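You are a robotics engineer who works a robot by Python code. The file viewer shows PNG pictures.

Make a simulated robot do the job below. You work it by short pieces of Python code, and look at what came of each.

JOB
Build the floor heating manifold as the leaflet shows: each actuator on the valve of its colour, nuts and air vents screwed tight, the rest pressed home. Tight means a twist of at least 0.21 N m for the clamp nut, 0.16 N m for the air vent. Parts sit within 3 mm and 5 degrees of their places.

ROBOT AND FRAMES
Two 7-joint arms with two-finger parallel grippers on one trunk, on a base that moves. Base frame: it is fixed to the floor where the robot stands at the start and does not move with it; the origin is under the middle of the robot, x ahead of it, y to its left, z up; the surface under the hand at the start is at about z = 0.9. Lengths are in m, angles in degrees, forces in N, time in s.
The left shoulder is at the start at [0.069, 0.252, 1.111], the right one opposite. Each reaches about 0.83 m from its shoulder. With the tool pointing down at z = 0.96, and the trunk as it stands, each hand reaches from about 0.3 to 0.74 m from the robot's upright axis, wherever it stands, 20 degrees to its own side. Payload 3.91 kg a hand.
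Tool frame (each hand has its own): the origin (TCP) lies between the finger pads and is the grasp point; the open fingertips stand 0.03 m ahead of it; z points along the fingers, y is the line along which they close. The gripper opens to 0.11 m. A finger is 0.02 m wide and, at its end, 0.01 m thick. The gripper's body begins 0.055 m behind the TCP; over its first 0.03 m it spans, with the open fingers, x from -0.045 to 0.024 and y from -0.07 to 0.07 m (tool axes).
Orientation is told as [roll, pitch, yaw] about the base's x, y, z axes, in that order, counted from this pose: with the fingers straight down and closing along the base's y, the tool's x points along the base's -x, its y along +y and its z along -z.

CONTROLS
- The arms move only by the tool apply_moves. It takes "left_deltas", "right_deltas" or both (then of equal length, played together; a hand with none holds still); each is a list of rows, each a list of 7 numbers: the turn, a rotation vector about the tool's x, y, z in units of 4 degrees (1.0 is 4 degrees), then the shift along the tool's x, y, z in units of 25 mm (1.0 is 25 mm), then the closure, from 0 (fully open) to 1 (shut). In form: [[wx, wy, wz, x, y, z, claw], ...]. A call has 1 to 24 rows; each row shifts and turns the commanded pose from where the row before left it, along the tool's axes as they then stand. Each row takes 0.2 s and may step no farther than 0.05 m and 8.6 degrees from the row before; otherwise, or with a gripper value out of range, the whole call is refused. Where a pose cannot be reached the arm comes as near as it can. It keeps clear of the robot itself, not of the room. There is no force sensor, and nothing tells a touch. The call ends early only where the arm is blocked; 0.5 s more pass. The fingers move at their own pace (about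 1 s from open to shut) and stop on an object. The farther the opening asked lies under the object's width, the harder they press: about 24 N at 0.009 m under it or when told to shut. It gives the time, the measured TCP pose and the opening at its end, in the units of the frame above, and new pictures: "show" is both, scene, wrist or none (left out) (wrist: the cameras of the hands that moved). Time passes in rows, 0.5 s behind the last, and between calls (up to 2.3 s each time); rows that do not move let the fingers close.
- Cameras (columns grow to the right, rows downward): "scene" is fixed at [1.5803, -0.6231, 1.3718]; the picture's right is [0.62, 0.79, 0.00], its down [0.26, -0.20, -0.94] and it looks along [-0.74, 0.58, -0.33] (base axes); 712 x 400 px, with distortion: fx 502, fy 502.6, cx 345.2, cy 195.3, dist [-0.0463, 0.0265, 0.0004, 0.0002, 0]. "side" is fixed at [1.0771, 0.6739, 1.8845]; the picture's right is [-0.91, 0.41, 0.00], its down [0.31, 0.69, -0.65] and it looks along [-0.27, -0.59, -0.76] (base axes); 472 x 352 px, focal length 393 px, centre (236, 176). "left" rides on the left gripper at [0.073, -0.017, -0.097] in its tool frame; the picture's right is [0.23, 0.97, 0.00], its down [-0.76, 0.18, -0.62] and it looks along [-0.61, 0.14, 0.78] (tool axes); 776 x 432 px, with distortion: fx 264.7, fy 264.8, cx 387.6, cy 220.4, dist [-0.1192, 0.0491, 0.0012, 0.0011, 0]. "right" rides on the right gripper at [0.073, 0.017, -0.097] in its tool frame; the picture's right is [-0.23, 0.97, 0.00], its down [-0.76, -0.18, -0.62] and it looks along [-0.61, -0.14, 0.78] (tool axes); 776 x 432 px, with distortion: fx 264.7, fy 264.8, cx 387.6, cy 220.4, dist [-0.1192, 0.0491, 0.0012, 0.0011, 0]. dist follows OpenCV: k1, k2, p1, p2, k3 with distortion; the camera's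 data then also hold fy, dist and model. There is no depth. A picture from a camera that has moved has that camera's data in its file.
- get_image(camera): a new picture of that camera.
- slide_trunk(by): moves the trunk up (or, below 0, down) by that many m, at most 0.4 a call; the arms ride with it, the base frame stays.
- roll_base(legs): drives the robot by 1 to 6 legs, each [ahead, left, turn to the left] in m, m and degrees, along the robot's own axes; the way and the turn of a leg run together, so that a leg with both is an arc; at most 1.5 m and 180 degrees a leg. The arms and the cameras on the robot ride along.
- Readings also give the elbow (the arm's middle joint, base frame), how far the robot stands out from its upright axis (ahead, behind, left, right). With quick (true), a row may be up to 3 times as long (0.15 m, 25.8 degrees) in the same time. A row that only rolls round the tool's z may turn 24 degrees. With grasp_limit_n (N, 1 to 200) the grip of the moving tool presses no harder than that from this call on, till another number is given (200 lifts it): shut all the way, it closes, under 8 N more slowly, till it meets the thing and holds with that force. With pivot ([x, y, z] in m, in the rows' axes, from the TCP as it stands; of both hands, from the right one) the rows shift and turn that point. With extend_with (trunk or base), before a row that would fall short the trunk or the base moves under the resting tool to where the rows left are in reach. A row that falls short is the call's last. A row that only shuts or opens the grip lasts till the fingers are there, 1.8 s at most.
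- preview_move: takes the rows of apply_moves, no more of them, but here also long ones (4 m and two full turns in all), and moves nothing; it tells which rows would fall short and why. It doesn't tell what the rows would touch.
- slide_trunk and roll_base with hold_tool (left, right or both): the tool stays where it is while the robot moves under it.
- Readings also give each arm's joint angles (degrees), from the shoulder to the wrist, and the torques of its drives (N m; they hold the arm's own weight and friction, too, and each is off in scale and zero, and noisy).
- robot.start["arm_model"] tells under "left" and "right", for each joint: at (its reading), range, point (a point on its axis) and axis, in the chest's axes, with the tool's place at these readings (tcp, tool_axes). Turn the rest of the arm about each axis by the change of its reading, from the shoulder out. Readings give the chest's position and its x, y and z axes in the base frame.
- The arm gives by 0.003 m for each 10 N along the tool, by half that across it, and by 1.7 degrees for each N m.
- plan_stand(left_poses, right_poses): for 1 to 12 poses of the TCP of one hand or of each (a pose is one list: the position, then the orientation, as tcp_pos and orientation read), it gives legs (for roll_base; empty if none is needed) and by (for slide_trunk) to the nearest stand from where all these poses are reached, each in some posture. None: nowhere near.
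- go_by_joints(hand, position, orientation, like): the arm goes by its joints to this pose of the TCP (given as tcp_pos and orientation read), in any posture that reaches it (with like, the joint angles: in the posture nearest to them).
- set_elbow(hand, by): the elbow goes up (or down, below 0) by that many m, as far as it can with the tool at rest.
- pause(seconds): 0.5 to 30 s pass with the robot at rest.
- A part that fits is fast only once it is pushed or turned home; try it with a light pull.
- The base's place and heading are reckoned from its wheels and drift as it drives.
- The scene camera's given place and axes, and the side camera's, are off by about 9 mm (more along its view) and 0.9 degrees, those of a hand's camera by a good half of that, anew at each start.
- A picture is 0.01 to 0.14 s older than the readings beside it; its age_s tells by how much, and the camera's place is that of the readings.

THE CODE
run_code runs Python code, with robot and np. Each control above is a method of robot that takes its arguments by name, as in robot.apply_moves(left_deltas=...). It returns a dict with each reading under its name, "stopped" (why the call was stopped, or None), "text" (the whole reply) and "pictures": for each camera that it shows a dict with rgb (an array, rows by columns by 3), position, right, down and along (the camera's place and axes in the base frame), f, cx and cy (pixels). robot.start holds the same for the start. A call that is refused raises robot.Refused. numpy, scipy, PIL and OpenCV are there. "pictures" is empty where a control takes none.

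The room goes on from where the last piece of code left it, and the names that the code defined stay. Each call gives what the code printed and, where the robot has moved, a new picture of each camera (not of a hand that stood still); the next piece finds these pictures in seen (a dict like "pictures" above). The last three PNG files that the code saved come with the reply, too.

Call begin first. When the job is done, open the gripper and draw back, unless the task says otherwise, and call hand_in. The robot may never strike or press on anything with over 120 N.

Request:
begin()

```text
The code runs in /workdir/runs/start0.
t: 0.0
left_tcp_pos: [0.3613, 0.0569, 1.1969]
left_orientation: [-0.1, 0.1, 0.1]
left_gripper_width: 0.1097
left_joint angles: [141.0, 18.4, -64.1, 102.7, -59.6, 114.8, -83.8]
left_joint torques: [13.85, 0.63, 5.44, -1.94, -0.01, -0.06, -0.17]
left_elbow: [0.3619, 0.3292, 1.2439]
right_tcp_pos: [0.4274, -0.2933, 1.1808]
right_orientation: [0.0, 0.0, 0.0]
right_gripper_width: 0.11
right_joint angles: [9.2, 135.6, 42.2, 103.5, 134.4, -91.7, 39.1]
right_joint torques: [7.46, 7.97, 4.04, -4.66, 0.02, 0.04, -0.13]
right_elbow: [0.1746, -0.4693, 1.3396]
trunk travel left (down, up): [-0.375, 0.139]
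robot x, y, heading: [0.0007, -0.0002, -0.0]
stands out: [0.478, 0.3, 0.399, 0.552]
chest position: [0.0522, 0.0008, 1.1207]
chest axes: [[0.8749, 0.0, -0.4843], [0.0, 1.0, 0.0], [0.4843, 0.0, 0.8749]]
at 0 s; pictures: scene, right, left, side
```

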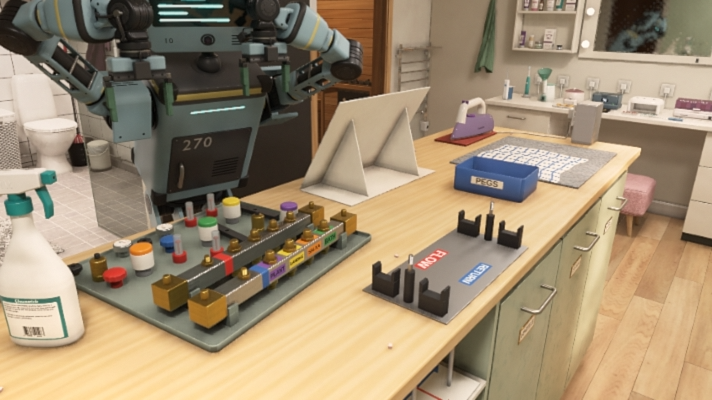

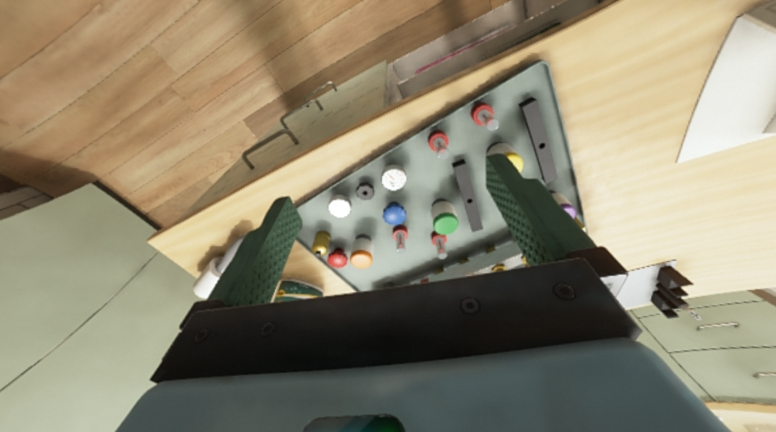

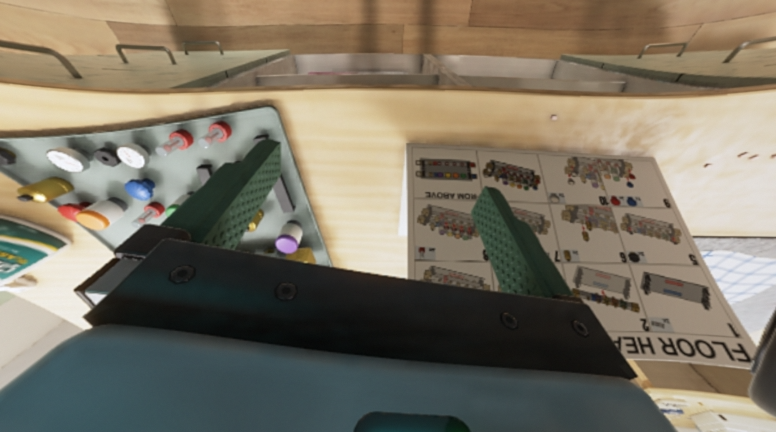

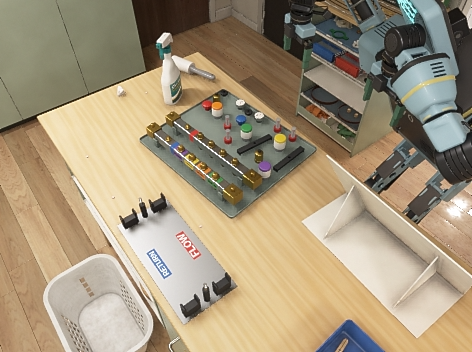

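```python
import json, time
print(robot.start.keys())
print(json.dumps(robot.start['arm_model'], default=str))
for k,v in robot.start['pictures'].items():
    print(k, {a:(b if a!='rgb' else b.shape) for a,b in v.items()})
from PIL import Image
import cv2
def up(rgb, box=None, s=3, name='z.png'):
    im=Image.fromarray(rgb)
    if box: im=im.crop(box)
    im=im.resize((int(im.width*s),int(im.height*s)),Image.LANCZOS); im.save(name); return im
P=robot.start['pictures']
up(P['scene']['rgb'],(50,170,400,370),4,'a.png')
up(P['side']['rgb'],(100,70,330,330),4,'b.png')
up(np.ascontiguousarray(P['left']['rgb'][::-1,::-1]),(0,50,400,310),4,'c.png')
```

```text
dict_keys(['stopped', 'text', 't', 'left_tcp_pos', 'left_orientation', 'left_gripper_width', 'left_joint angles', 'left_joint torques', 'left_elbow', 'right_tcp_pos', 'right_orientation', 'right_gripper_width', 'right_joint angles', 'right_joint torques', 'right_elbow', 'trunk travel left (down, up)', 'robot x, y, heading', 'stands out', 'chest position', 'chest axes', 'pictures', 'arm_model'])
{"left": {"at": [140.99, 18.36, -64.14, 102.72, -59.59, 114.77, -83.79], "range": [[-66.0, 170.0], [-23.0, 147.0], [-147.0, 147.0], [2.0, 144.0], [-164.0, 164.0], [-115.0, 115.0], [-172.0, 172.0]], "point": [[0.02, 0.182, 0.0], [0.02, 0.252, 0.0], [0.0796, 0.2834, 0.0736], [0.214, 0.3312, 0.2603], [0.2021, 0.246, 0.3166], [0.1419, 0.0575, 0.3835], [0.1685, 0.0575, 0.3354]], "axis": [[0.0, -1.0, 0.0], [-0.7771, 0.0, 0.6294], [-0.5974, -0.3149, -0.7375], [0.7857, -0.4139, -0.4597], [0.2881, 0.9025, -0.3202], [0.8698, -0.1068, 0.4818], [-0.4845, 0.0007, 0.8748]], "slides": [false, false, false, false, false, false, false], "tcp": [0.234, 0.0574, 0.2173], "tool_axes": [[-0.8748, -0.0014, -0.4845], [-0.0009, 1.0, -0.0013], [0.4845, -0.0007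, -0.8748]]}, "right": {"at": [9.24, 135.65, 42.22, 103.47, 134.35, -91.69, 39.09], "range": [[-66.0, 170.0], [-23.0, 147.0], [-147.0, 147.0], [2.0, 144.0], [-164.0, 164.0], [-115.0, 115.0], [-172.0, 172.0]], "point": [[0.02, -0.182, 0.0], [0.02, -0.252, 0.0], [0.0085, -0.3218, 0.0705], [0.0015, -0.4702, 0.2524], [0.068, -0.4253, 0.3166], [0.2068, -0.2937, 0.4006], [0.2334, -0.2937, 0.3525]], "axis": [[0.0, -1.0, 0.0], [-0.987, 0.0, -0.1605], [-0.1148, -0.6991, 0.7058], [-0.7464, 0.5295, 0.4031], [0.6642, 0.6302, 0.4021], [0.5512, -0.7763, 0.306], [0.4852, -0.0003, -0.8744]], "slides": [false, false, false, false, false, false, false], "tcp": [0.2989, -0.2937, 0.2344], "tool_axes": [[-0.8744, 0.0002, -0.4852], [0.0003, 1.0, -0.0001], [0.4852, -0.0003, -0.8744]]}}
scene {'position': array([ 1.5803, -0.6231,  1.3718]), 'right': array([0.6155, 0.7882, 0.    ]), 'down': array([ 0.2605, -0.2034, -0.9438]), 'along': array([-0.7439,  0.5809, -0.3305]), 'f': 502.0, 'cx': 345.2, 'cy': 195.3, 'fy': 502.6, 'dist': array([-0.0463,  0.0265,  0.0004,  0.0002,  0.    ]), 'model': 'radial', 'age_s': 0.044, 'rgb': (400, 712, 3)}
right {'position': array([ 0.3557, -0.2753,  1.2782]), 'right': array([ 0.2288,  0.9735, -0.0014]), 'down': array([ 0.7608, -0.1779,  0.6241]), 'along': array([ 0.6073, -0.1438, -0.7813]), 'f': 264.7, 'cx': 387.6, 'cy': 220.4, 'fy': 264.8, 'dist': array([-0.1192,  0.0491,  0.0012,  0.0011,  0.    ]), 'model': 'radial', 'age_s': 0.044, 'rgb': (432, 776, 3)}
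left {'position': array([0.2886, 0.0393, 1.2939]), 'right': array([-2.291e-01,  9.734e-01, -4.000e-04]), 'down': array([0.7615, 0.1794, 0.6227]), 'along': array([ 0.6063,  0.1424, -0.7824]), 'f': 264.7, 'cx': 387.6, 'cy': 220.4, 'fy': 264.8, 'dist': array([-0.1192,  0.0491,  0.0012,  0.0011,  0.    ]), 'model': 'radial', 'age_s': 0.026, 'rgb': (432, 776, 3)}
side {'position': array([1.0771, 0.6739, 1.8845]), 'right': array([-0.9124,  0.4093,  0.    ]), 'down': array([ 0.3105,  0.6922, -0.6515]), 'along': array([-0.2667, -0.5944, -0.7586]), 'f': 393.2, 'cx': 236.0, 'cy': 176.0, 'age_s': 0.047, 'rgb': (352, 472, 3)}
at 0 s; pictures: a.png, b.png, c.png
```

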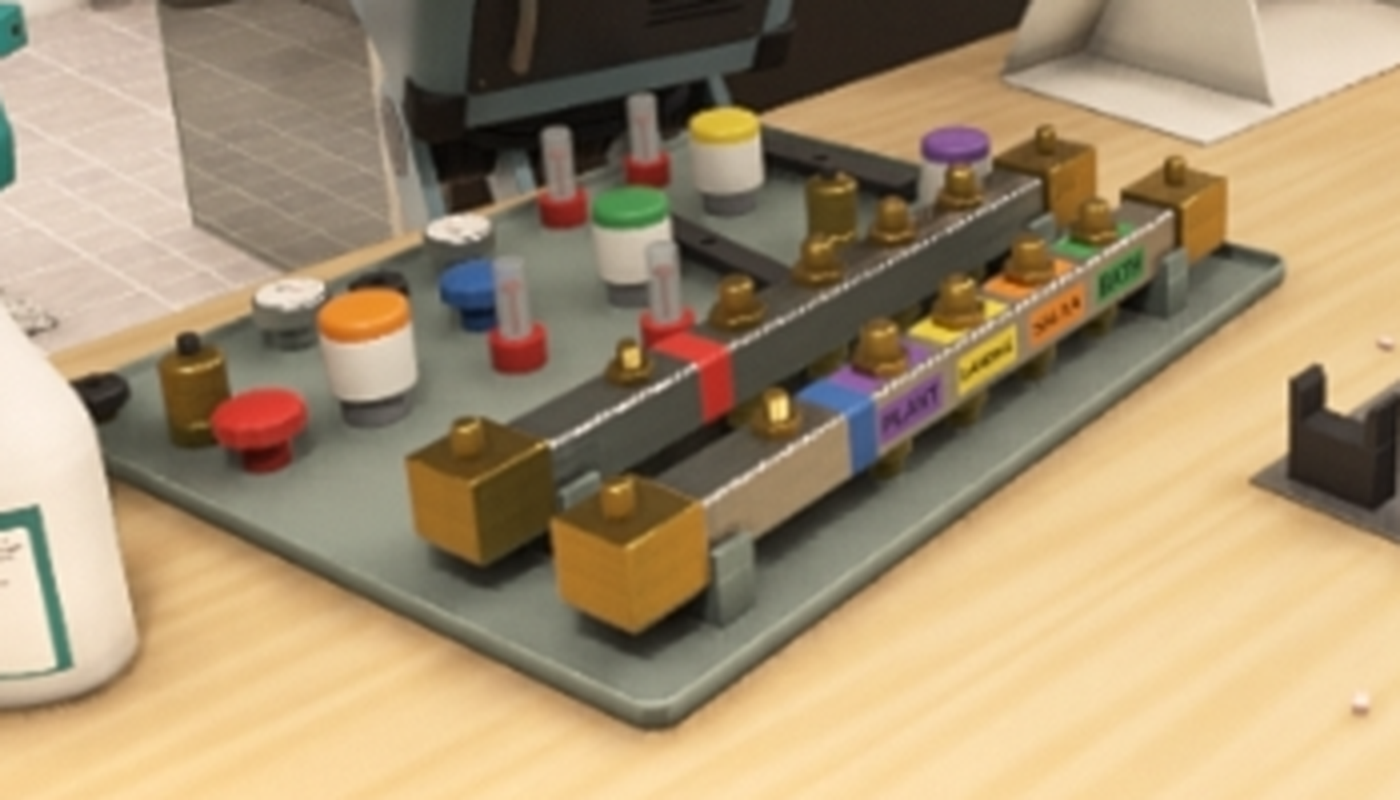

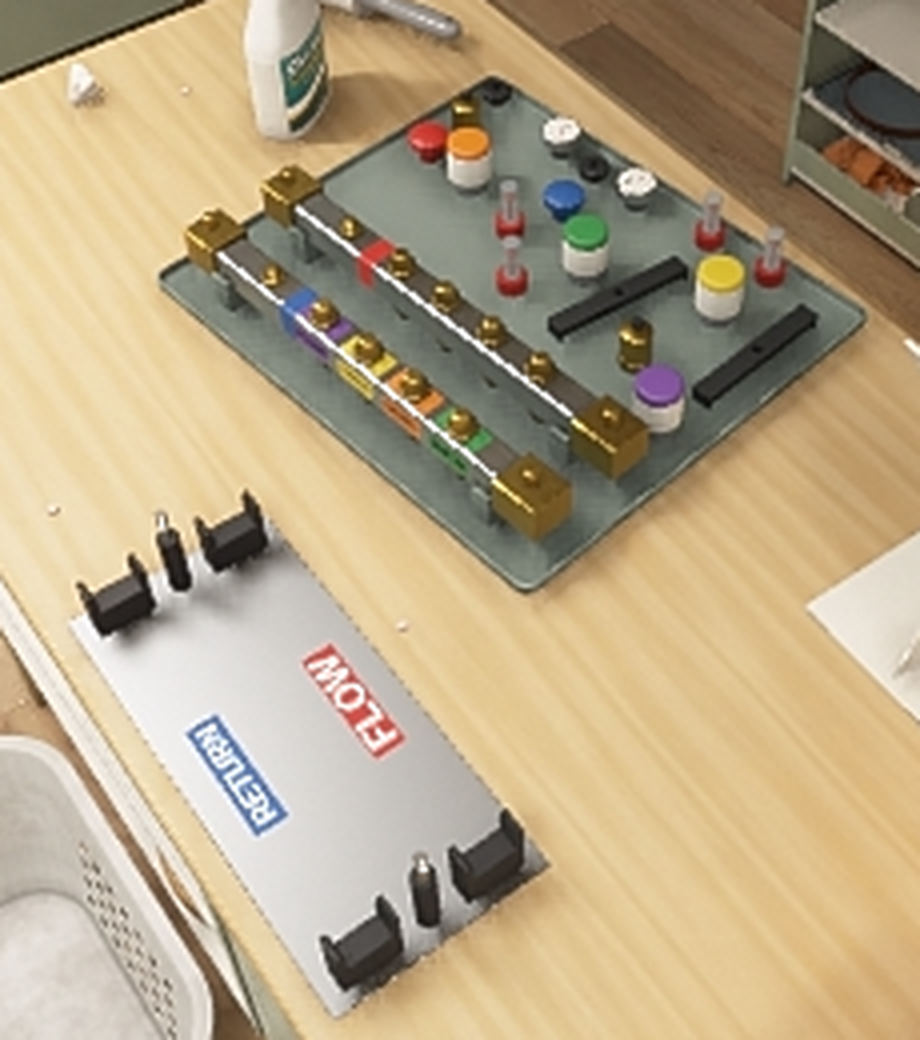

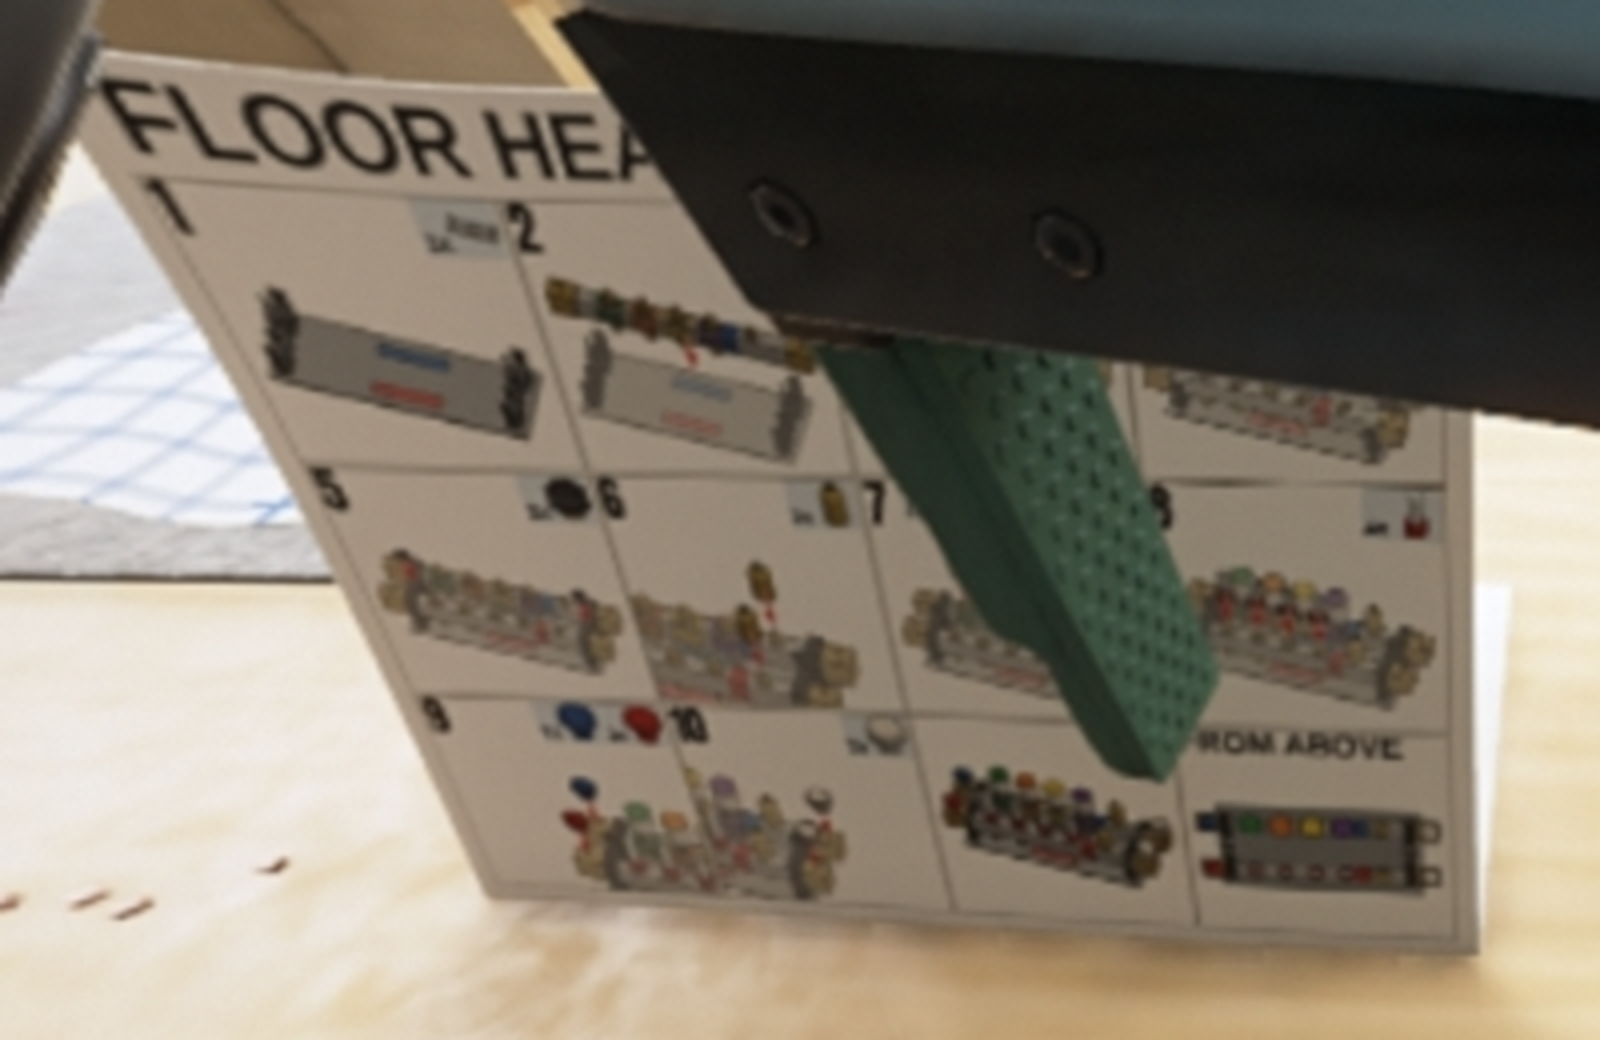

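```python
lib = r'''
import numpy as np, cv2, json, time
from PIL import Image, ImageDraw
from scipy.spatial.transform import Rotation as Rot
from scipy.optimize import least_squares
np.set_printoptions(precision=4, suppress=True, linewidth=160)
R0=np.diag([-1.,1,-1])
def o2R(o): return Rot.from_euler('xyz',o,degrees=True).as_matrix()@R0
def R2o(R): return Rot.from_matrix(R@R0.T).as_euler('xyz',degrees=True)
def Kd(c):
    K=np.array([[c['f'],0,c['cx']],[0,c.get('fy',c['f']),c['cy']],[0,0,1.]])
    d=np.array(c.get('dist',np.zeros(5)),float)
    return K,d
def camR(c):
    M=np.array([c['right'],c['down'],c['along']],float).T
    u,s,vt=np.linalg.svd(M); return u@vt
def undist(c,uv):
    K,d=Kd(c)
    uv=np.array(uv,float).reshape(-1,1,2)
    return cv2.undistortPointsIter(uv,K,d,None,None,(cv2.TERM_CRITERIA_COUNT|cv2.TERM_CRITERIA_EPS,60,1e-10)).reshape(-1,2)
def ray(c,uv):
    n=undist(c,uv)[0]
    v=camR(c)@np.array([n[0],n[1],1]); return np.array(c['position'],float),v/np.linalg.norm(v)
def onz(c,uv,z):
    p,v=ray(c,uv); return p+v*(z-p[2])/v[2]
def proj(c,X):
    X=np.array(X,float); one=X.ndim==1
    Xc=(X.reshape(-1,3)-c['position'])@camR(c)
    K,d=Kd(c)
    x=Xc[:,0]/Xc[:,2]; y=Xc[:,1]/Xc[:,2]; r2=x*x+y*y
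    k=1+d[0]*r2+d[1]*r2*r2+d[4]*r2**3
    xd=x*k+2*d[2]*x*y+d[3]*(r2+2*x*x); yd=y*k+d[2]*(r2+2*y*y)+2*d[3]*x*y
    uv=np.stack([K[0,0]*xd+K[0,2],K[1,1]*yd+K[1,2]],1)
    return uv[0] if one else uv
def tri(obs):
    A=np.zeros((3,3));b=np.zeros(3)
    for c,uv in obs:
        p,v=ray(c,uv); M=np.eye(3)-np.outer(v,v); A+=M; b+=M@p
    X=np.linalg.solve(A,b)
    return X,[np.round(proj(c,X)-uv,1) for c,uv in obs]
def up(rgb, box=None, s=3, name='z.png', flip=False):
    im=Image.fromarray(rgb)
    if box: im=im.crop(box)
    im=im.resize((int(im.width*s),int(im.height*s)),Image.LANCZOS)
    if flip: im=im.rotate(180)
    if name: im.save(name)
    return im
'''
open('lib.py','w').write(lib); exec(lib)
S=P['scene'];D=P['side']
def sc(x,y): return (50+x/4-.5,170+y/4-.5)
def sd(x,y): return (100+x/4-.5,70+y/4-.5)
pts={'ret_pin_r':(sc(618,482),sd(210,217)),'flow_pin_r':(sc(468,425),sd(293,172)),'ret_pin_l':(sc(1175,160),sd(535,475)),'flow_pin_l':(sc(1046,130),sd(612,413)),
'tray_far_r':(sc(660,715),sd(160,275)),'tray_far_l':(sc(1283,262),sd(528,590)),'yellow':(sc(725,122),sd(720,272)),'red':(sc(260,408),sd(430,137)),
'stud_r':((411,255),sd(161,515)),'stud_l':((492,203),sd(421,858)),'plate_nr':(sc(1252,481),sd(272,520)),'plate_fr':((446,324),sd(72,625)),'plate_fl':((529,247),sd(340,1015)),
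'leaf_foot':(sc(1205,142),sd(806,607))}
for k,(a,b) in pts.items(): print(k,*tri([(S,a),(D,b)]))
L=P['left']
for uv in [(407,143),(653,155),(757,363),(415,280)]: print(uv,onz(L,uv,0.9))
print('leaf top',tri([(S,(341,102)),(D,(328,154))]))
```

```text
ret_pin_r [ 0.9207 -0.3762  0.9791] [array([3. , 2.6]), array([ 0.5, -1.7])]
flow_pin_r [ 0.837  -0.4054  0.9774] [array([2.6, 2.4]), array([ 0.4, -1.6])]
ret_pin_l [0.7816 0.0008 0.9808] [array([2. , 1.6]), array([ 0.8, -1.7])]
flow_pin_l [ 0.7037 -0.0302  0.9821] [array([2. , 1.7]), array([ 0.7, -1.8])]
tray_far_r [ 0.9738 -0.3917  0.9133] [array([1.6, 1.3]), array([ 0.3, -0.8])]
tray_far_l [0.811  0.0534 0.9173] [array([1.8, 1.3]), array([ 0.7, -1.5])]
yellow [ 0.5445 -0.1495  0.9666] [array([2.3, 2.2]), array([ 0.6, -2.1])]
red [ 0.6904 -0.4529  0.9366] [array([3.4, 3.2]), array([ 0.4, -2.2])]
stud_r [ 1.046  -0.0614  0.9948] [array([1.5, 0.9]), array([ 0.6, -0.9])]
stud_l [0.9725 0.2588 0.9956] [array([0.7, 0.3]), array([ 0.4, -0.5])]
plate_nr [ 0.9642 -0.0976  0.9031] [array([1.8, 1.2]), array([ 0.6, -1.1])]
plate_fr [ 1.1311 -0.0619  0.904 ] [array([1. , 0.5]), array([ 0.4, -0.5])]
plate_fl [1.0484 0.2963 0.9088] [array([-0.7, -0.3]), array([-0.4,  0.5])]
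leaf_foot [0.6257 0.1471 0.9115] [array([1.9, 1.5]), array([ 0.8, -1.9])]
(407, 143) [0.437  0.1051 0.9   ]
(653, 155) [0.3533 0.5136 0.9   ]
(757, 363) [0.9046 1.4656 0.9   ]
(415, 280) [0.7522 0.2139 0.9   ]
leaf top (array([0.5856, 0.1432, 1.1758]), [array([0.9, 1. ]), array([ 0.4, -1.3])])
at 0 s; pictures: none, as the robot has not moved
```

```python
lib2 = r'''
class ST: pass
if 'st' not in globals():
    st=ST(); st.r=robot.start; st.cmd={}; st.claw={'left':0.,'right':0.}; st.log=[]
def pose(h,r=None):
    r=r or st.r
    return np.array(r[h+'_tcp_pos'],float), o2R(r[h+'_orientation'])
def sync(h=None):
    for k in ([h] if h else ['left','right']): st.cmd[k]=pose(k)
def show(r=None,h=None):
    r=r or st.r
    for k in ([h] if h else ['left','right']):
        print(k,'pos',r[k+'_tcp_pos'],'ori',r[k+'_orientation'],'w',r[k+'_gripper_width'],'q',r[k+'_joint angles'],'elb',r[k+'_elbow'])
    if not h: print('base',r['robot x, y, heading'],'trunk',r['trunk travel left (down, up)'],'chest',r['chest position'],'out',r['stands out'])
    if r.get('stopped'): print('STOPPED',r['stopped'])
def mkrows(p0,Ra,p1,Rb,claw,step=0.03,ang=6.,n=None):
    rv=Rot.from_matrix(Ra.T@Rb).as_rotvec(); d=np.array(p1)-p0
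    if n is None: n=max(1,int(np.ceil(max(np.linalg.norm(d)/step,np.degrees(np.linalg.norm(rv))/ang)-1e-6)))
    rows=[];R=Ra.copy();dR=Rot.from_rotvec(rv/n).as_matrix()
    for i in range(n):
        rows.append(list(np.degrees(rv/n)/4)+list(R.T@(d/n)/0.025)+[claw]); R=R@dR
    return [[float(x) for x in r] for r in rows]
AM=robot.start['arm_model']
def chest(r=None):
    r=r or st.r
    M=np.array(r['chest axes'],float).T; u,s,vt=np.linalg.svd(M)
    return np.array(r['chest position'],float),u@vt
def fk(h,q,ch=None,full=False):
    m=AM[h]; R=np.eye(3); t=np.zeros(3); pts=[];axs=[]
    for i in range(7):
        a=np.array(m['axis'][i]);a=a/np.linalg.norm(a);p=np.array(m['point'][i])
        pts.append(R@p+t);axs.append(R@a)
        Ri=Rot.from_rotvec(a*np.radians(q[i]-m['at'][i])).as_matrix()
        t=R@(p-Ri@p)+t; R=R@Ri
    cp,cR=ch or chest()
    P=cp+cR@(R@np.array(m['tcp'])+t); RR=cR@R@np.array(m['tool_axes']).T
    if full: return P,RR,np.array([cp+cR@x for x in pts]),np.array([cR@x for x in axs])
    return P,RR
def ik(h,p,R,q0,ch=None,w=0.002,margin=3):
    rg=np.array(AM[h]['range']); lo=rg[:,0]+margin; hi=rg[:,1]-margin
    q0=np.array(q0,float)
    def f(q):
        P,RR=fk(h,q,ch)
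        return np.r_[(P-p)*100,Rot.from_matrix(RR@R.T).as_rotvec()*30,(q-q0)*w]
    s=least_squares(f,np.clip(q0,lo+.01,hi-.01),bounds=(lo,hi),max_nfev=60)
    return s.x,np.linalg.norm(s.fun[:3])*10,np.degrees(np.linalg.norm(s.fun[3:6])/30)
'''
open('lib2.py','w').write(lib2); exec(lib2); sync()
print(fk('left',st.r['left_joint angles'],full=True))
Rr=P['right']
for c,uvs in [(L,[(0,87),(200,87),(400,89),(600,92),(770,86)]),(Rr,[(149,241),(250,190),(400,112),(610,3)])]:
    for uv in uvs: print(uv,onz(c,uv,0.9))
for uv in [(38,117),(170,330),(190,52),(100,90),(330,152),(471,300)]: print('side',uv,onz(D,uv,0.9))
for uv in [(640,150),(415,385),(520,133),(100,265)]: print('scene',uv,onz(S,uv,0.9))
print(robot.plan_stand(right_poses=[[1.05,-0.06,1.0,0,0,0],[1.0,0.1,1.0,0,0,0]]))
print(robot.plan_stand(right_poses=[[0.88,-0.2,0.96,0,0,0]]))
```

```text
(array([0.3623, 0.0585, 1.1978]), array([[-1.    , -0.002 ,  0.0007],
       [-0.002 ,  1.    , -0.0012],
       [-0.0007, -0.0012, -1.    ]]), array([[0.0697, 0.1828, 1.111 ],
       [0.0697, 0.2528, 1.111 ],
       [0.1575, 0.2843, 1.1465],
       [0.3654, 0.3322, 1.2448],
       [0.3823, 0.2471, 1.3   ],
       [0.3621, 0.0587, 1.3878],
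       [0.3621, 0.0587, 1.3329]]), array([[-0.    , -1.    , -0.    ],
       [-0.3752,  0.    ,  0.9269],
       [-0.8796, -0.3156, -0.356 ],
       [ 0.4653, -0.4144, -0.7822],
       [ 0.0965,  0.9021, -0.4206],
       [ 0.9944, -0.1061,  0.0008],
       [-0.0007,  0.0012,  1.    ]]))
(0, 87) [ 0.488  -0.4565  0.9   ]
(200, 87) [ 0.4179 -0.206   0.9   ]
(400, 89) [0.3622 0.0741 0.9   ]
(600, 92) [0.2925 0.3546 0.9   ]
(770, 86) [0.2469 0.5615 0.9   ]
(149, 241) [ 0.5882 -0.8485  0.9   ]
(250, 190) [ 0.5298 -0.5612  0.9   ]
(400, 112) [ 0.4646 -0.2837  0.9   ]
(610, 3) [ 0.3961 -0.0236  0.9   ]
side (38, 117) [ 1.2948 -0.6733  0.9   ]
side (170, 330) [1.0849 0.2932 0.9   ]
side (190, 52) [ 0.6182 -0.8577  0.9   ]
side (100, 90) [ 1.0467 -0.744   0.9   ]
side (330, 152) [ 0.3872 -0.064   0.9   ]
side (471, 300) [0.3479 0.5396 0.9   ]
scene (640, 150) [0.8044 1.4415 0.9   ]
scene (415, 385) [ 1.1976 -0.2027  0.9   ]
scene (520, 133) [0.3367 1.3334 0.9   ]
scene (100, 265) [ 0.5491 -0.4566  0.9   ]
{'stopped': None, 'text': 'legs: None\nby: None', 'legs': None, 'by': None, 'pictures': {}}
{'stopped': None, 'text': 'legs: [[0.15, -0.225, 0.0], [0.0, 0.0, 60.0]]\nby: 0.0', 'legs': [[0.15, -0.225, 0.0], [0.0, 0.0, 60.0]], 'by': 0.0, 'pictures': {}}
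at 0 s; pictures: scene, side
```

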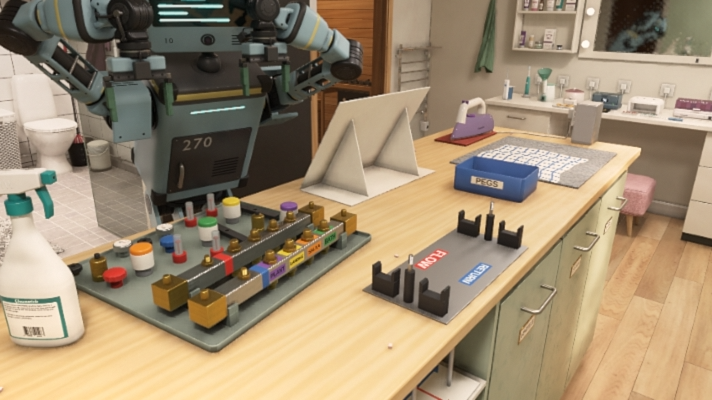

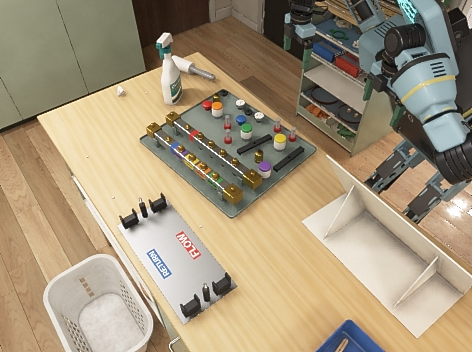

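```python
lib3 = r'''
def rec(r):
    st.r=r
    if r.get('stopped'): print('STOPPED:',r['stopped'])
    return r
def send(h,rows,showp='none',**kw):
    r=None
    for i in range(0,len(rows),24):
        last=i+24>=len(rows)
        r=rec(robot.apply_moves(**{h+'_deltas':rows[i:i+24]},show=showp if last else 'none',**kw))
        if r.get('stopped'): break
    st.claw[h]=rows[-1][6]
    return r
def goto(h,p=None,R=None,claw=None,step=0.03,ang=6.,showp='none',n=None,meas=False,**kw):
    if meas: sync(h)
    p0,Ra=st.cmd[h]
    p=p0 if p is None else np.array(p,float)
    R=Ra if R is None else (o2R(R) if np.ndim(R)==1 else R)
    claw=st.claw[h] if claw is None else claw
    r=send(h,mkrows(p0,Ra,p,R,claw,step,ang,n),showp,**kw)
    if r.get('stopped'): sync(h)
    else: st.cmd[h]=(p,R)
    pm,Rm=pose(h)
    st.err=(pm-p,np.degrees(Rot.from_matrix(Rm@R.T).as_rotvec()))
    return r
def prev(h,p,R,n=20):
    p0,Ra=st.cmd[h]; R=o2R(R) if np.ndim(R)==1 else R
    return robot.preview_move(**{h+'_deltas':mkrows(p0,Ra,np.array(p,float),R,st.claw[h],n=n)})['text']
def img(c): return robot.get_image(camera=c)['pictures'][c]
def trunk(by,**kw):
    r=rec(robot.slide_trunk(by=by,**kw)); sync(); return r
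def roll(legs,**kw):
    r=rec(robot.roll_base(legs=legs,**kw)); sync(); return r
def gbj(h,p,R,like=None):
    o=R if np.ndim(R)==1 else R2o(R)
    kw={} if like is None else {'like':[float(x) for x in like]}
    r=rec(robot.go_by_joints(hand=h,position=[float(x) for x in p],orientation=[float(x) for x in o],**kw)); sync(h); return r
'''
open('lib3.py','w').write(lib3); exec(lib3)
for uv in [(352,152),(298,112),(392,125),(45,295),(110,257),(152,320),(0,148),(150,70)]: print('side floor',uv,onz(D,uv,0.0),onz(D,uv,0.35))
r=trunk(0.13); show(); print(r['text'])
print(prev('left',[0.36,0.30,1.20],[0,-40,12]))
```

```text
side floor (352, 152) [-0.3773 -0.6786  0.    ] [-0.1072 -0.4274  0.35  ]
side floor (298, 112) [-0.2544 -1.1816  0.    ] [-0.0071 -0.837   0.35  ]
side floor (392, 125) [-0.7929 -0.7848 -0.    ] [-0.4456 -0.5139  0.35  ]
side floor (45, 295) [ 1.6104 -0.477   0.    ] [ 1.5113 -0.2633  0.35  ]
side floor (110, 257) [ 1.2663 -0.5566  0.    ] [ 1.2312 -0.3281  0.35  ]
side floor (152, 320) [ 1.1564 -0.1356  0.    ] [1.1416 0.0147 0.35  ]
side floor (0, 148) [ 1.7619 -1.6792 -0.    ] [ 1.6347 -1.2422  0.35  ]
side floor (150, 70) [ 0.5896 -2.14    0.    ] [ 0.6801 -1.6174  0.35  ]
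left pos [0.3637, 0.0566, 1.325] ori [-0.1, 0.3, 0.0] w 0.1097 q [119.9, 17.9, -67.9, 94.2, -66.3, 115.1, -94.4] elb [0.3152, 0.3297, 1.3723]
right pos [0.4282, -0.2945, 1.3078] ori [-0.3, 0.1, 0.1] w 0.11 q [-15.6, 143.5, 37.4, 92.9, 136.5, -87.2, 31.1] elb [0.1554, -0.435, 1.4912]
base [0.0008, -0.0002, -0.0] trunk [-0.505, 0.009] chest [-0.006, 0.0009, 1.253] out [0.48, 0.28, 0.399, 0.516]
t: 2.1
left_tcp_pos: [0.3637, 0.0566, 1.325]
left_orientation: [-0.1, 0.3, 0.0]
left_gripper_width: 0.1097
left_joint angles: [119.9, 17.9, -67.9, 94.2, -66.3, 115.1, -94.4]
left_joint torques: [16.04, -0.28, 5.74, -0.95, 0.17, 0.04, -0.12]
left_elbow: [0.3152, 0.3297, 1.3723]
right_tcp_pos: [0.4282, -0.2945, 1.3078]
right_orientation: [-0.3, 0.1, 0.1]
right_gripper_width: 0.11
right_joint angles: [-15.6, 143.5, 37.4, 92.9, 136.5, -87.2, 31.1]
right_joint torques: [9.04, 6.12, 4.02, -4.69, 0.05, 0.01, -0.09]
right_elbow: [0.1554, -0.435, 1.4912]
trunk travel left (down, up): [-0.505, 0.009]
robot x, y, heading: [0.0008, -0.0002, -0.0]
stands out: [0.48, 0.28, 0.399, 0.516]
chest position: [-0.006, 0.0009, 1.253]
chest axes: [[0.9854, 0.0, -0.1704], [0.0, 1.0, 0.0], [0.1704, 0.0, 0.9854]]
left hand would fall short: row 20 (row 20: joint 4 at its end (1 is at the shoulder); short by 0.015 m and 2.0 degrees; the last pose is in reach with the trunk moved by -0.1 m; with extend_with the robot looks for a place from which the rows are in reach)
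at 2 s; pictures: scene, right, left, side
```

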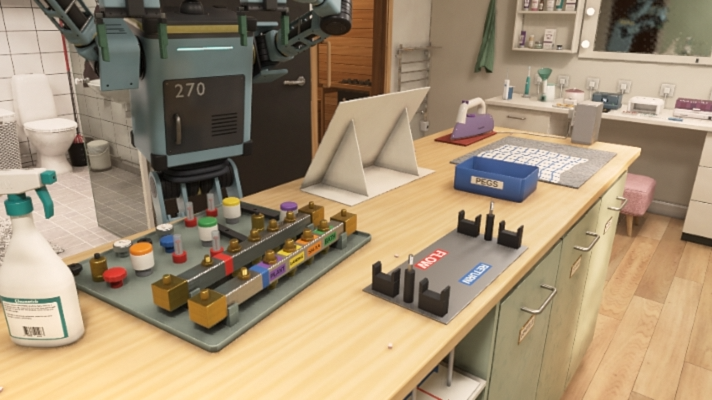

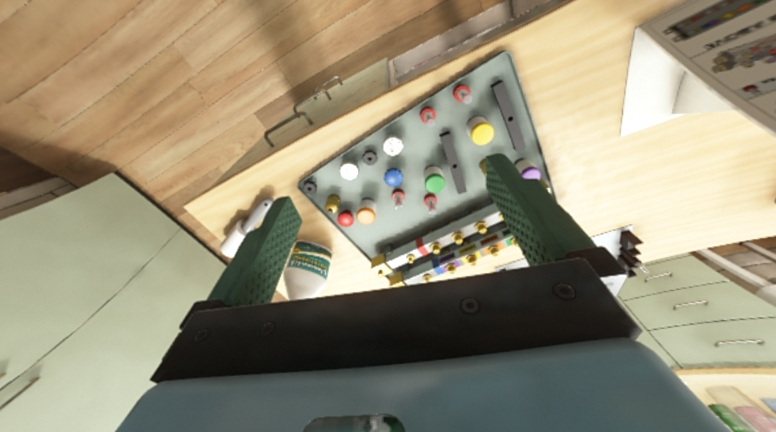

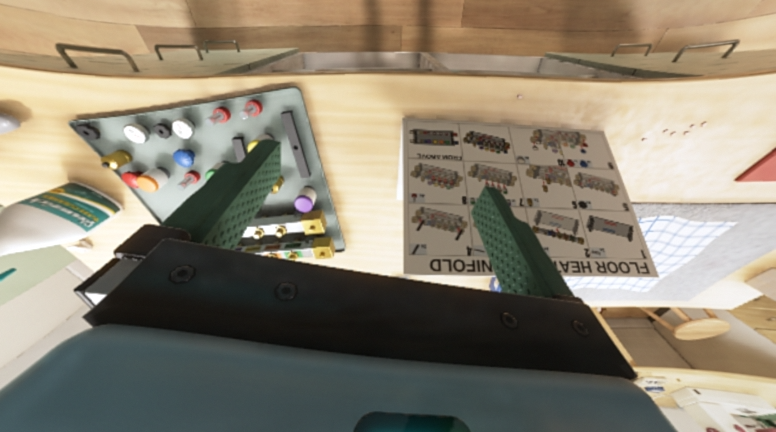

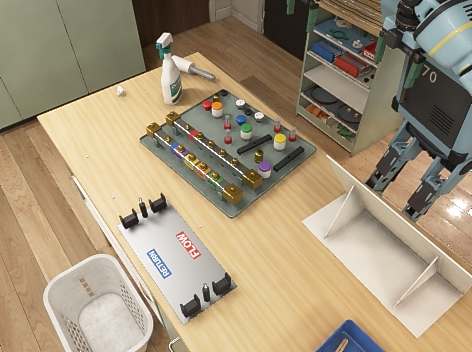

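```python
L2=seen['left']
c1=tri([(L,(407,143)),(L2,(402,118))]);c2=tri([(L,(653,155)),(L2,(604,131))]);c3=tri([(L,(757,363)),(L2,(658,277))]);c4=tri([(S,(341,102)),(D,(328,154)),(L2,(404,273))])
for c in (c1,c2,c3,c4): print(c)
for p,o in [([0.38,0.33,1.20],[0,-35,0]),([0.40,0.40,1.15],[0,-40,0]),([0.40,0.22,1.15],[0,-40,0]),([0.38,0.25,1.08],[0,-35,0]),([0.35,0.42,1.08],[0,-35,0])]:
    print(p,o,prev('left',p,o)); print(ik('left',np.array(p),o2R(o),st.r['left_joint angles']))
```

```text
(array([0.4359, 0.1033, 0.9042]), [array([-0.7,  0.2]), array([ 0.6, -0.1])])
(array([0.3573, 0.5367, 0.8807]), [array([-0.5,  0.4]), array([ 0.3, -0.4])])
(array([0.5168, 0.5715, 1.1472]), [array([ 2.3, -0.1]), array([-1. ,  0.4])])
(array([0.5819, 0.1383, 1.1703]), [array([-1.5,  3.2]), array([ 0.2, -1.4]), array([3.6, 4.6])])
[0.38, 0.33, 1.2] [0, -35, 0] every row is in reach
(array([ 107.3264,   79.1186,  -74.0161,  137.5129, -101.5577,   86.2707, -121.9416]), np.float64(0.009860017143332553), np.float64(0.0017526203007067313))
[0.4, 0.4, 1.15] [0, -40, 0] every row is in reach
(array([ 104.1485,   91.3817,  -84.5382,  134.0719, -111.4544,   68.2189, -133.0879]), np.float64(0.011359508884706375), np.float64(0.002244135358975139))
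[0.4, 0.22, 1.15] [0, -40, 0] every row is in reach
(array([ 100.6138,   57.9828,  -80.0607,  141.    , -121.0494,   90.7355,  -99.0072]), np.float64(0.8565880960384219), np.float64(0.09121004898486063))
[0.38, 0.25, 1.08] [0, -35, 0] every row is in reach
(array([  95.2582,   64.735 ,  -87.8948,  141.    , -125.9495,   82.5732, -101.6244]), np.float64(10.785785455167115), np.float64(1.048862239602773))
[0.35, 0.42, 1.08] [0, -35, 0] every row is in reach
(array([ 100.7045,  100.8283,  -93.9338,  138.772 , -116.1206,   61.3953, -135.5106]), np.float64(0.013389370122845969), np.float64(0.002603976510726048))
at 2 s; pictures: scene, side
```

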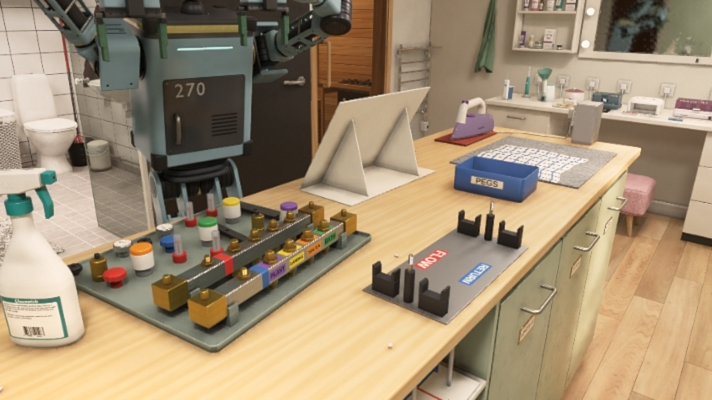

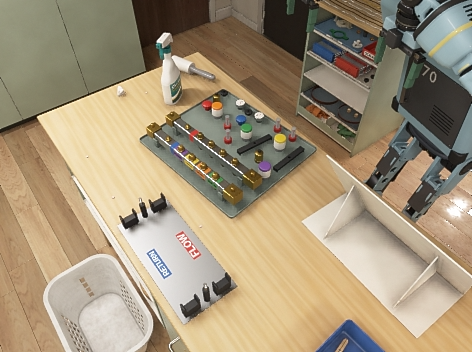

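```python
goto('left',[0.39,0.33,1.20],[0,-40,0]); show(h='left'); print(st.err)
c=img('left'); views=[c]
up(c['rgb'],(100,0,680,300),3,'a.png',flip=True)
```

```text
left pos [0.3876, 0.3335, 1.2026] ori [-0.1, -40.4, 0.1] w 0.1097 q [117.7, 81.2, -86.2, 138.9, -106.5, 80.4, -120.9] elb [0.0902, 0.5789, 1.2769]
(array([-0.0024,  0.0035,  0.0026]), array([-0.076 , -0.4001,  0.0355]))
at 5 s; pictures: scene, left, side, a.png
```

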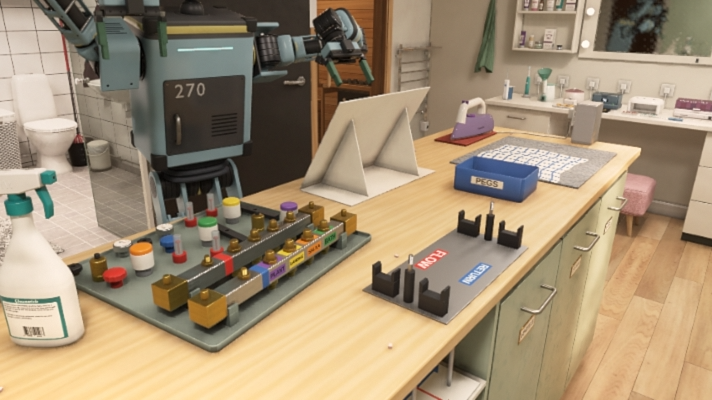

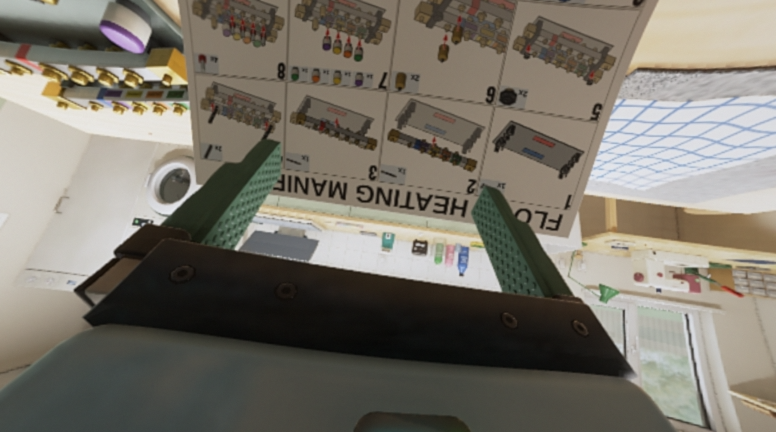

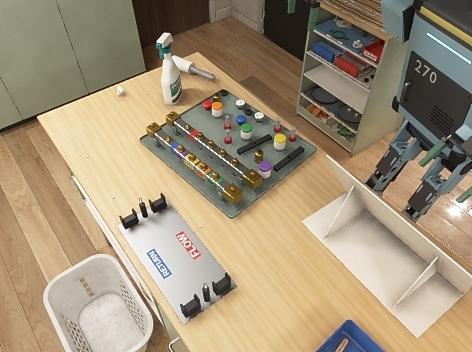

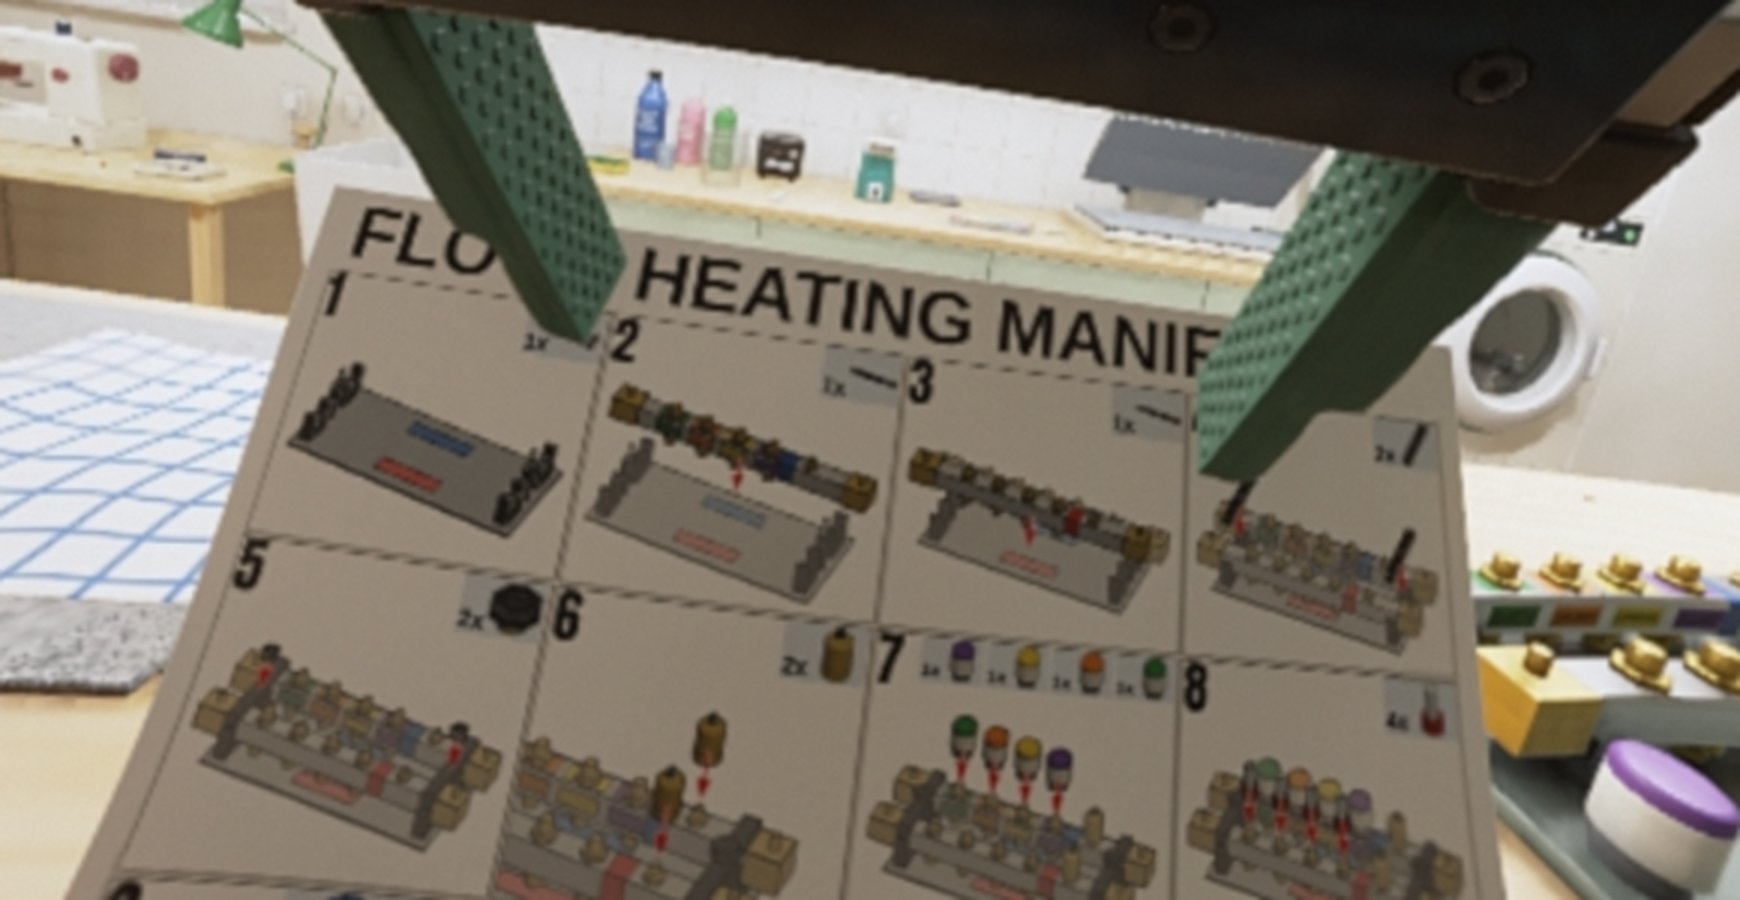

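```python
def warp(c,O,ex,ey,w,h,res):
    xs,ys=np.meshgrid(np.arange(0,w,res),np.arange(0,h,res))
    X=np.array(O)+xs[...,None]*np.array(ex)+ys[...,None]*np.array(ey)
    uv=proj(c,X.reshape(-1,3)).reshape(*xs.shape,2).astype(np.float32)
    Xc=((X-c['position'])@camR(c)); bad=(Xc[...,2]<0.02)|(np.hypot(Xc[...,0],Xc[...,1])/Xc[...,2]>2.2)
    uv[bad]=-10
    return cv2.remap(c['rgb'],uv[...,0],uv[...,1],cv2.INTER_LANCZOS4)
def bright(a,g=1.6): return np.clip(a.astype(float)*g,0,255).astype(np.uint8)
lex=np.array([0.086,-0.415,0]);lex/=np.linalg.norm(lex)
ley=np.array([0.436-0.586,0.103-0.135,0.905-1.175]);ley-=lex*(ley@lex);ley/=np.linalg.norm(ley)
ln=-np.cross(lex,ley); lO=np.array([0.50,0.555,1.175]); print(ln)
goto('left',[0.38,0.33,1.10],[0,-30,0]); show(h='left'); print((pose('left')[0]-lO)@ln)
c=img('left'); views.append(c)
Image.fromarray(bright(warp(c,lO-0.02*lex,lex,ley,0.47,0.33,0.0003))).save('a.png')
goto('left',[0.385,0.22,1.03],[0,-25,0]); show(h='left'); print((pose('left')[0]-lO)@ln)
c=img('left'); views.append(c)
Image.fromarray(bright(warp(c,lO+0.17*lex+0.1*ley,lex,ley,0.28,0.23,0.0002))).save('b.png')
```

```text
[-0.8514 -0.1764  0.4939]
left pos [0.3786, 0.3308, 1.1016] ori [0.1, -30.2, 0.0] w 0.1097 q [105.8, 81.1, -92.5, 139.0, -113.1, 75.9, -119.1] elb [0.0936, 0.5782, 1.2558]
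0.10666575385087833
left pos [0.3833, 0.2205, 1.0326] ori [0.4, -25.3, 0.1] w 0.1097 q [98.1, 56.9, -98.8, 136.1, -123.1, 80.3, -96.5] elb [0.2166, 0.5166, 1.2397]
0.0880446958257672
at 8 s; pictures: scene, left, side, a.png, b.png
```

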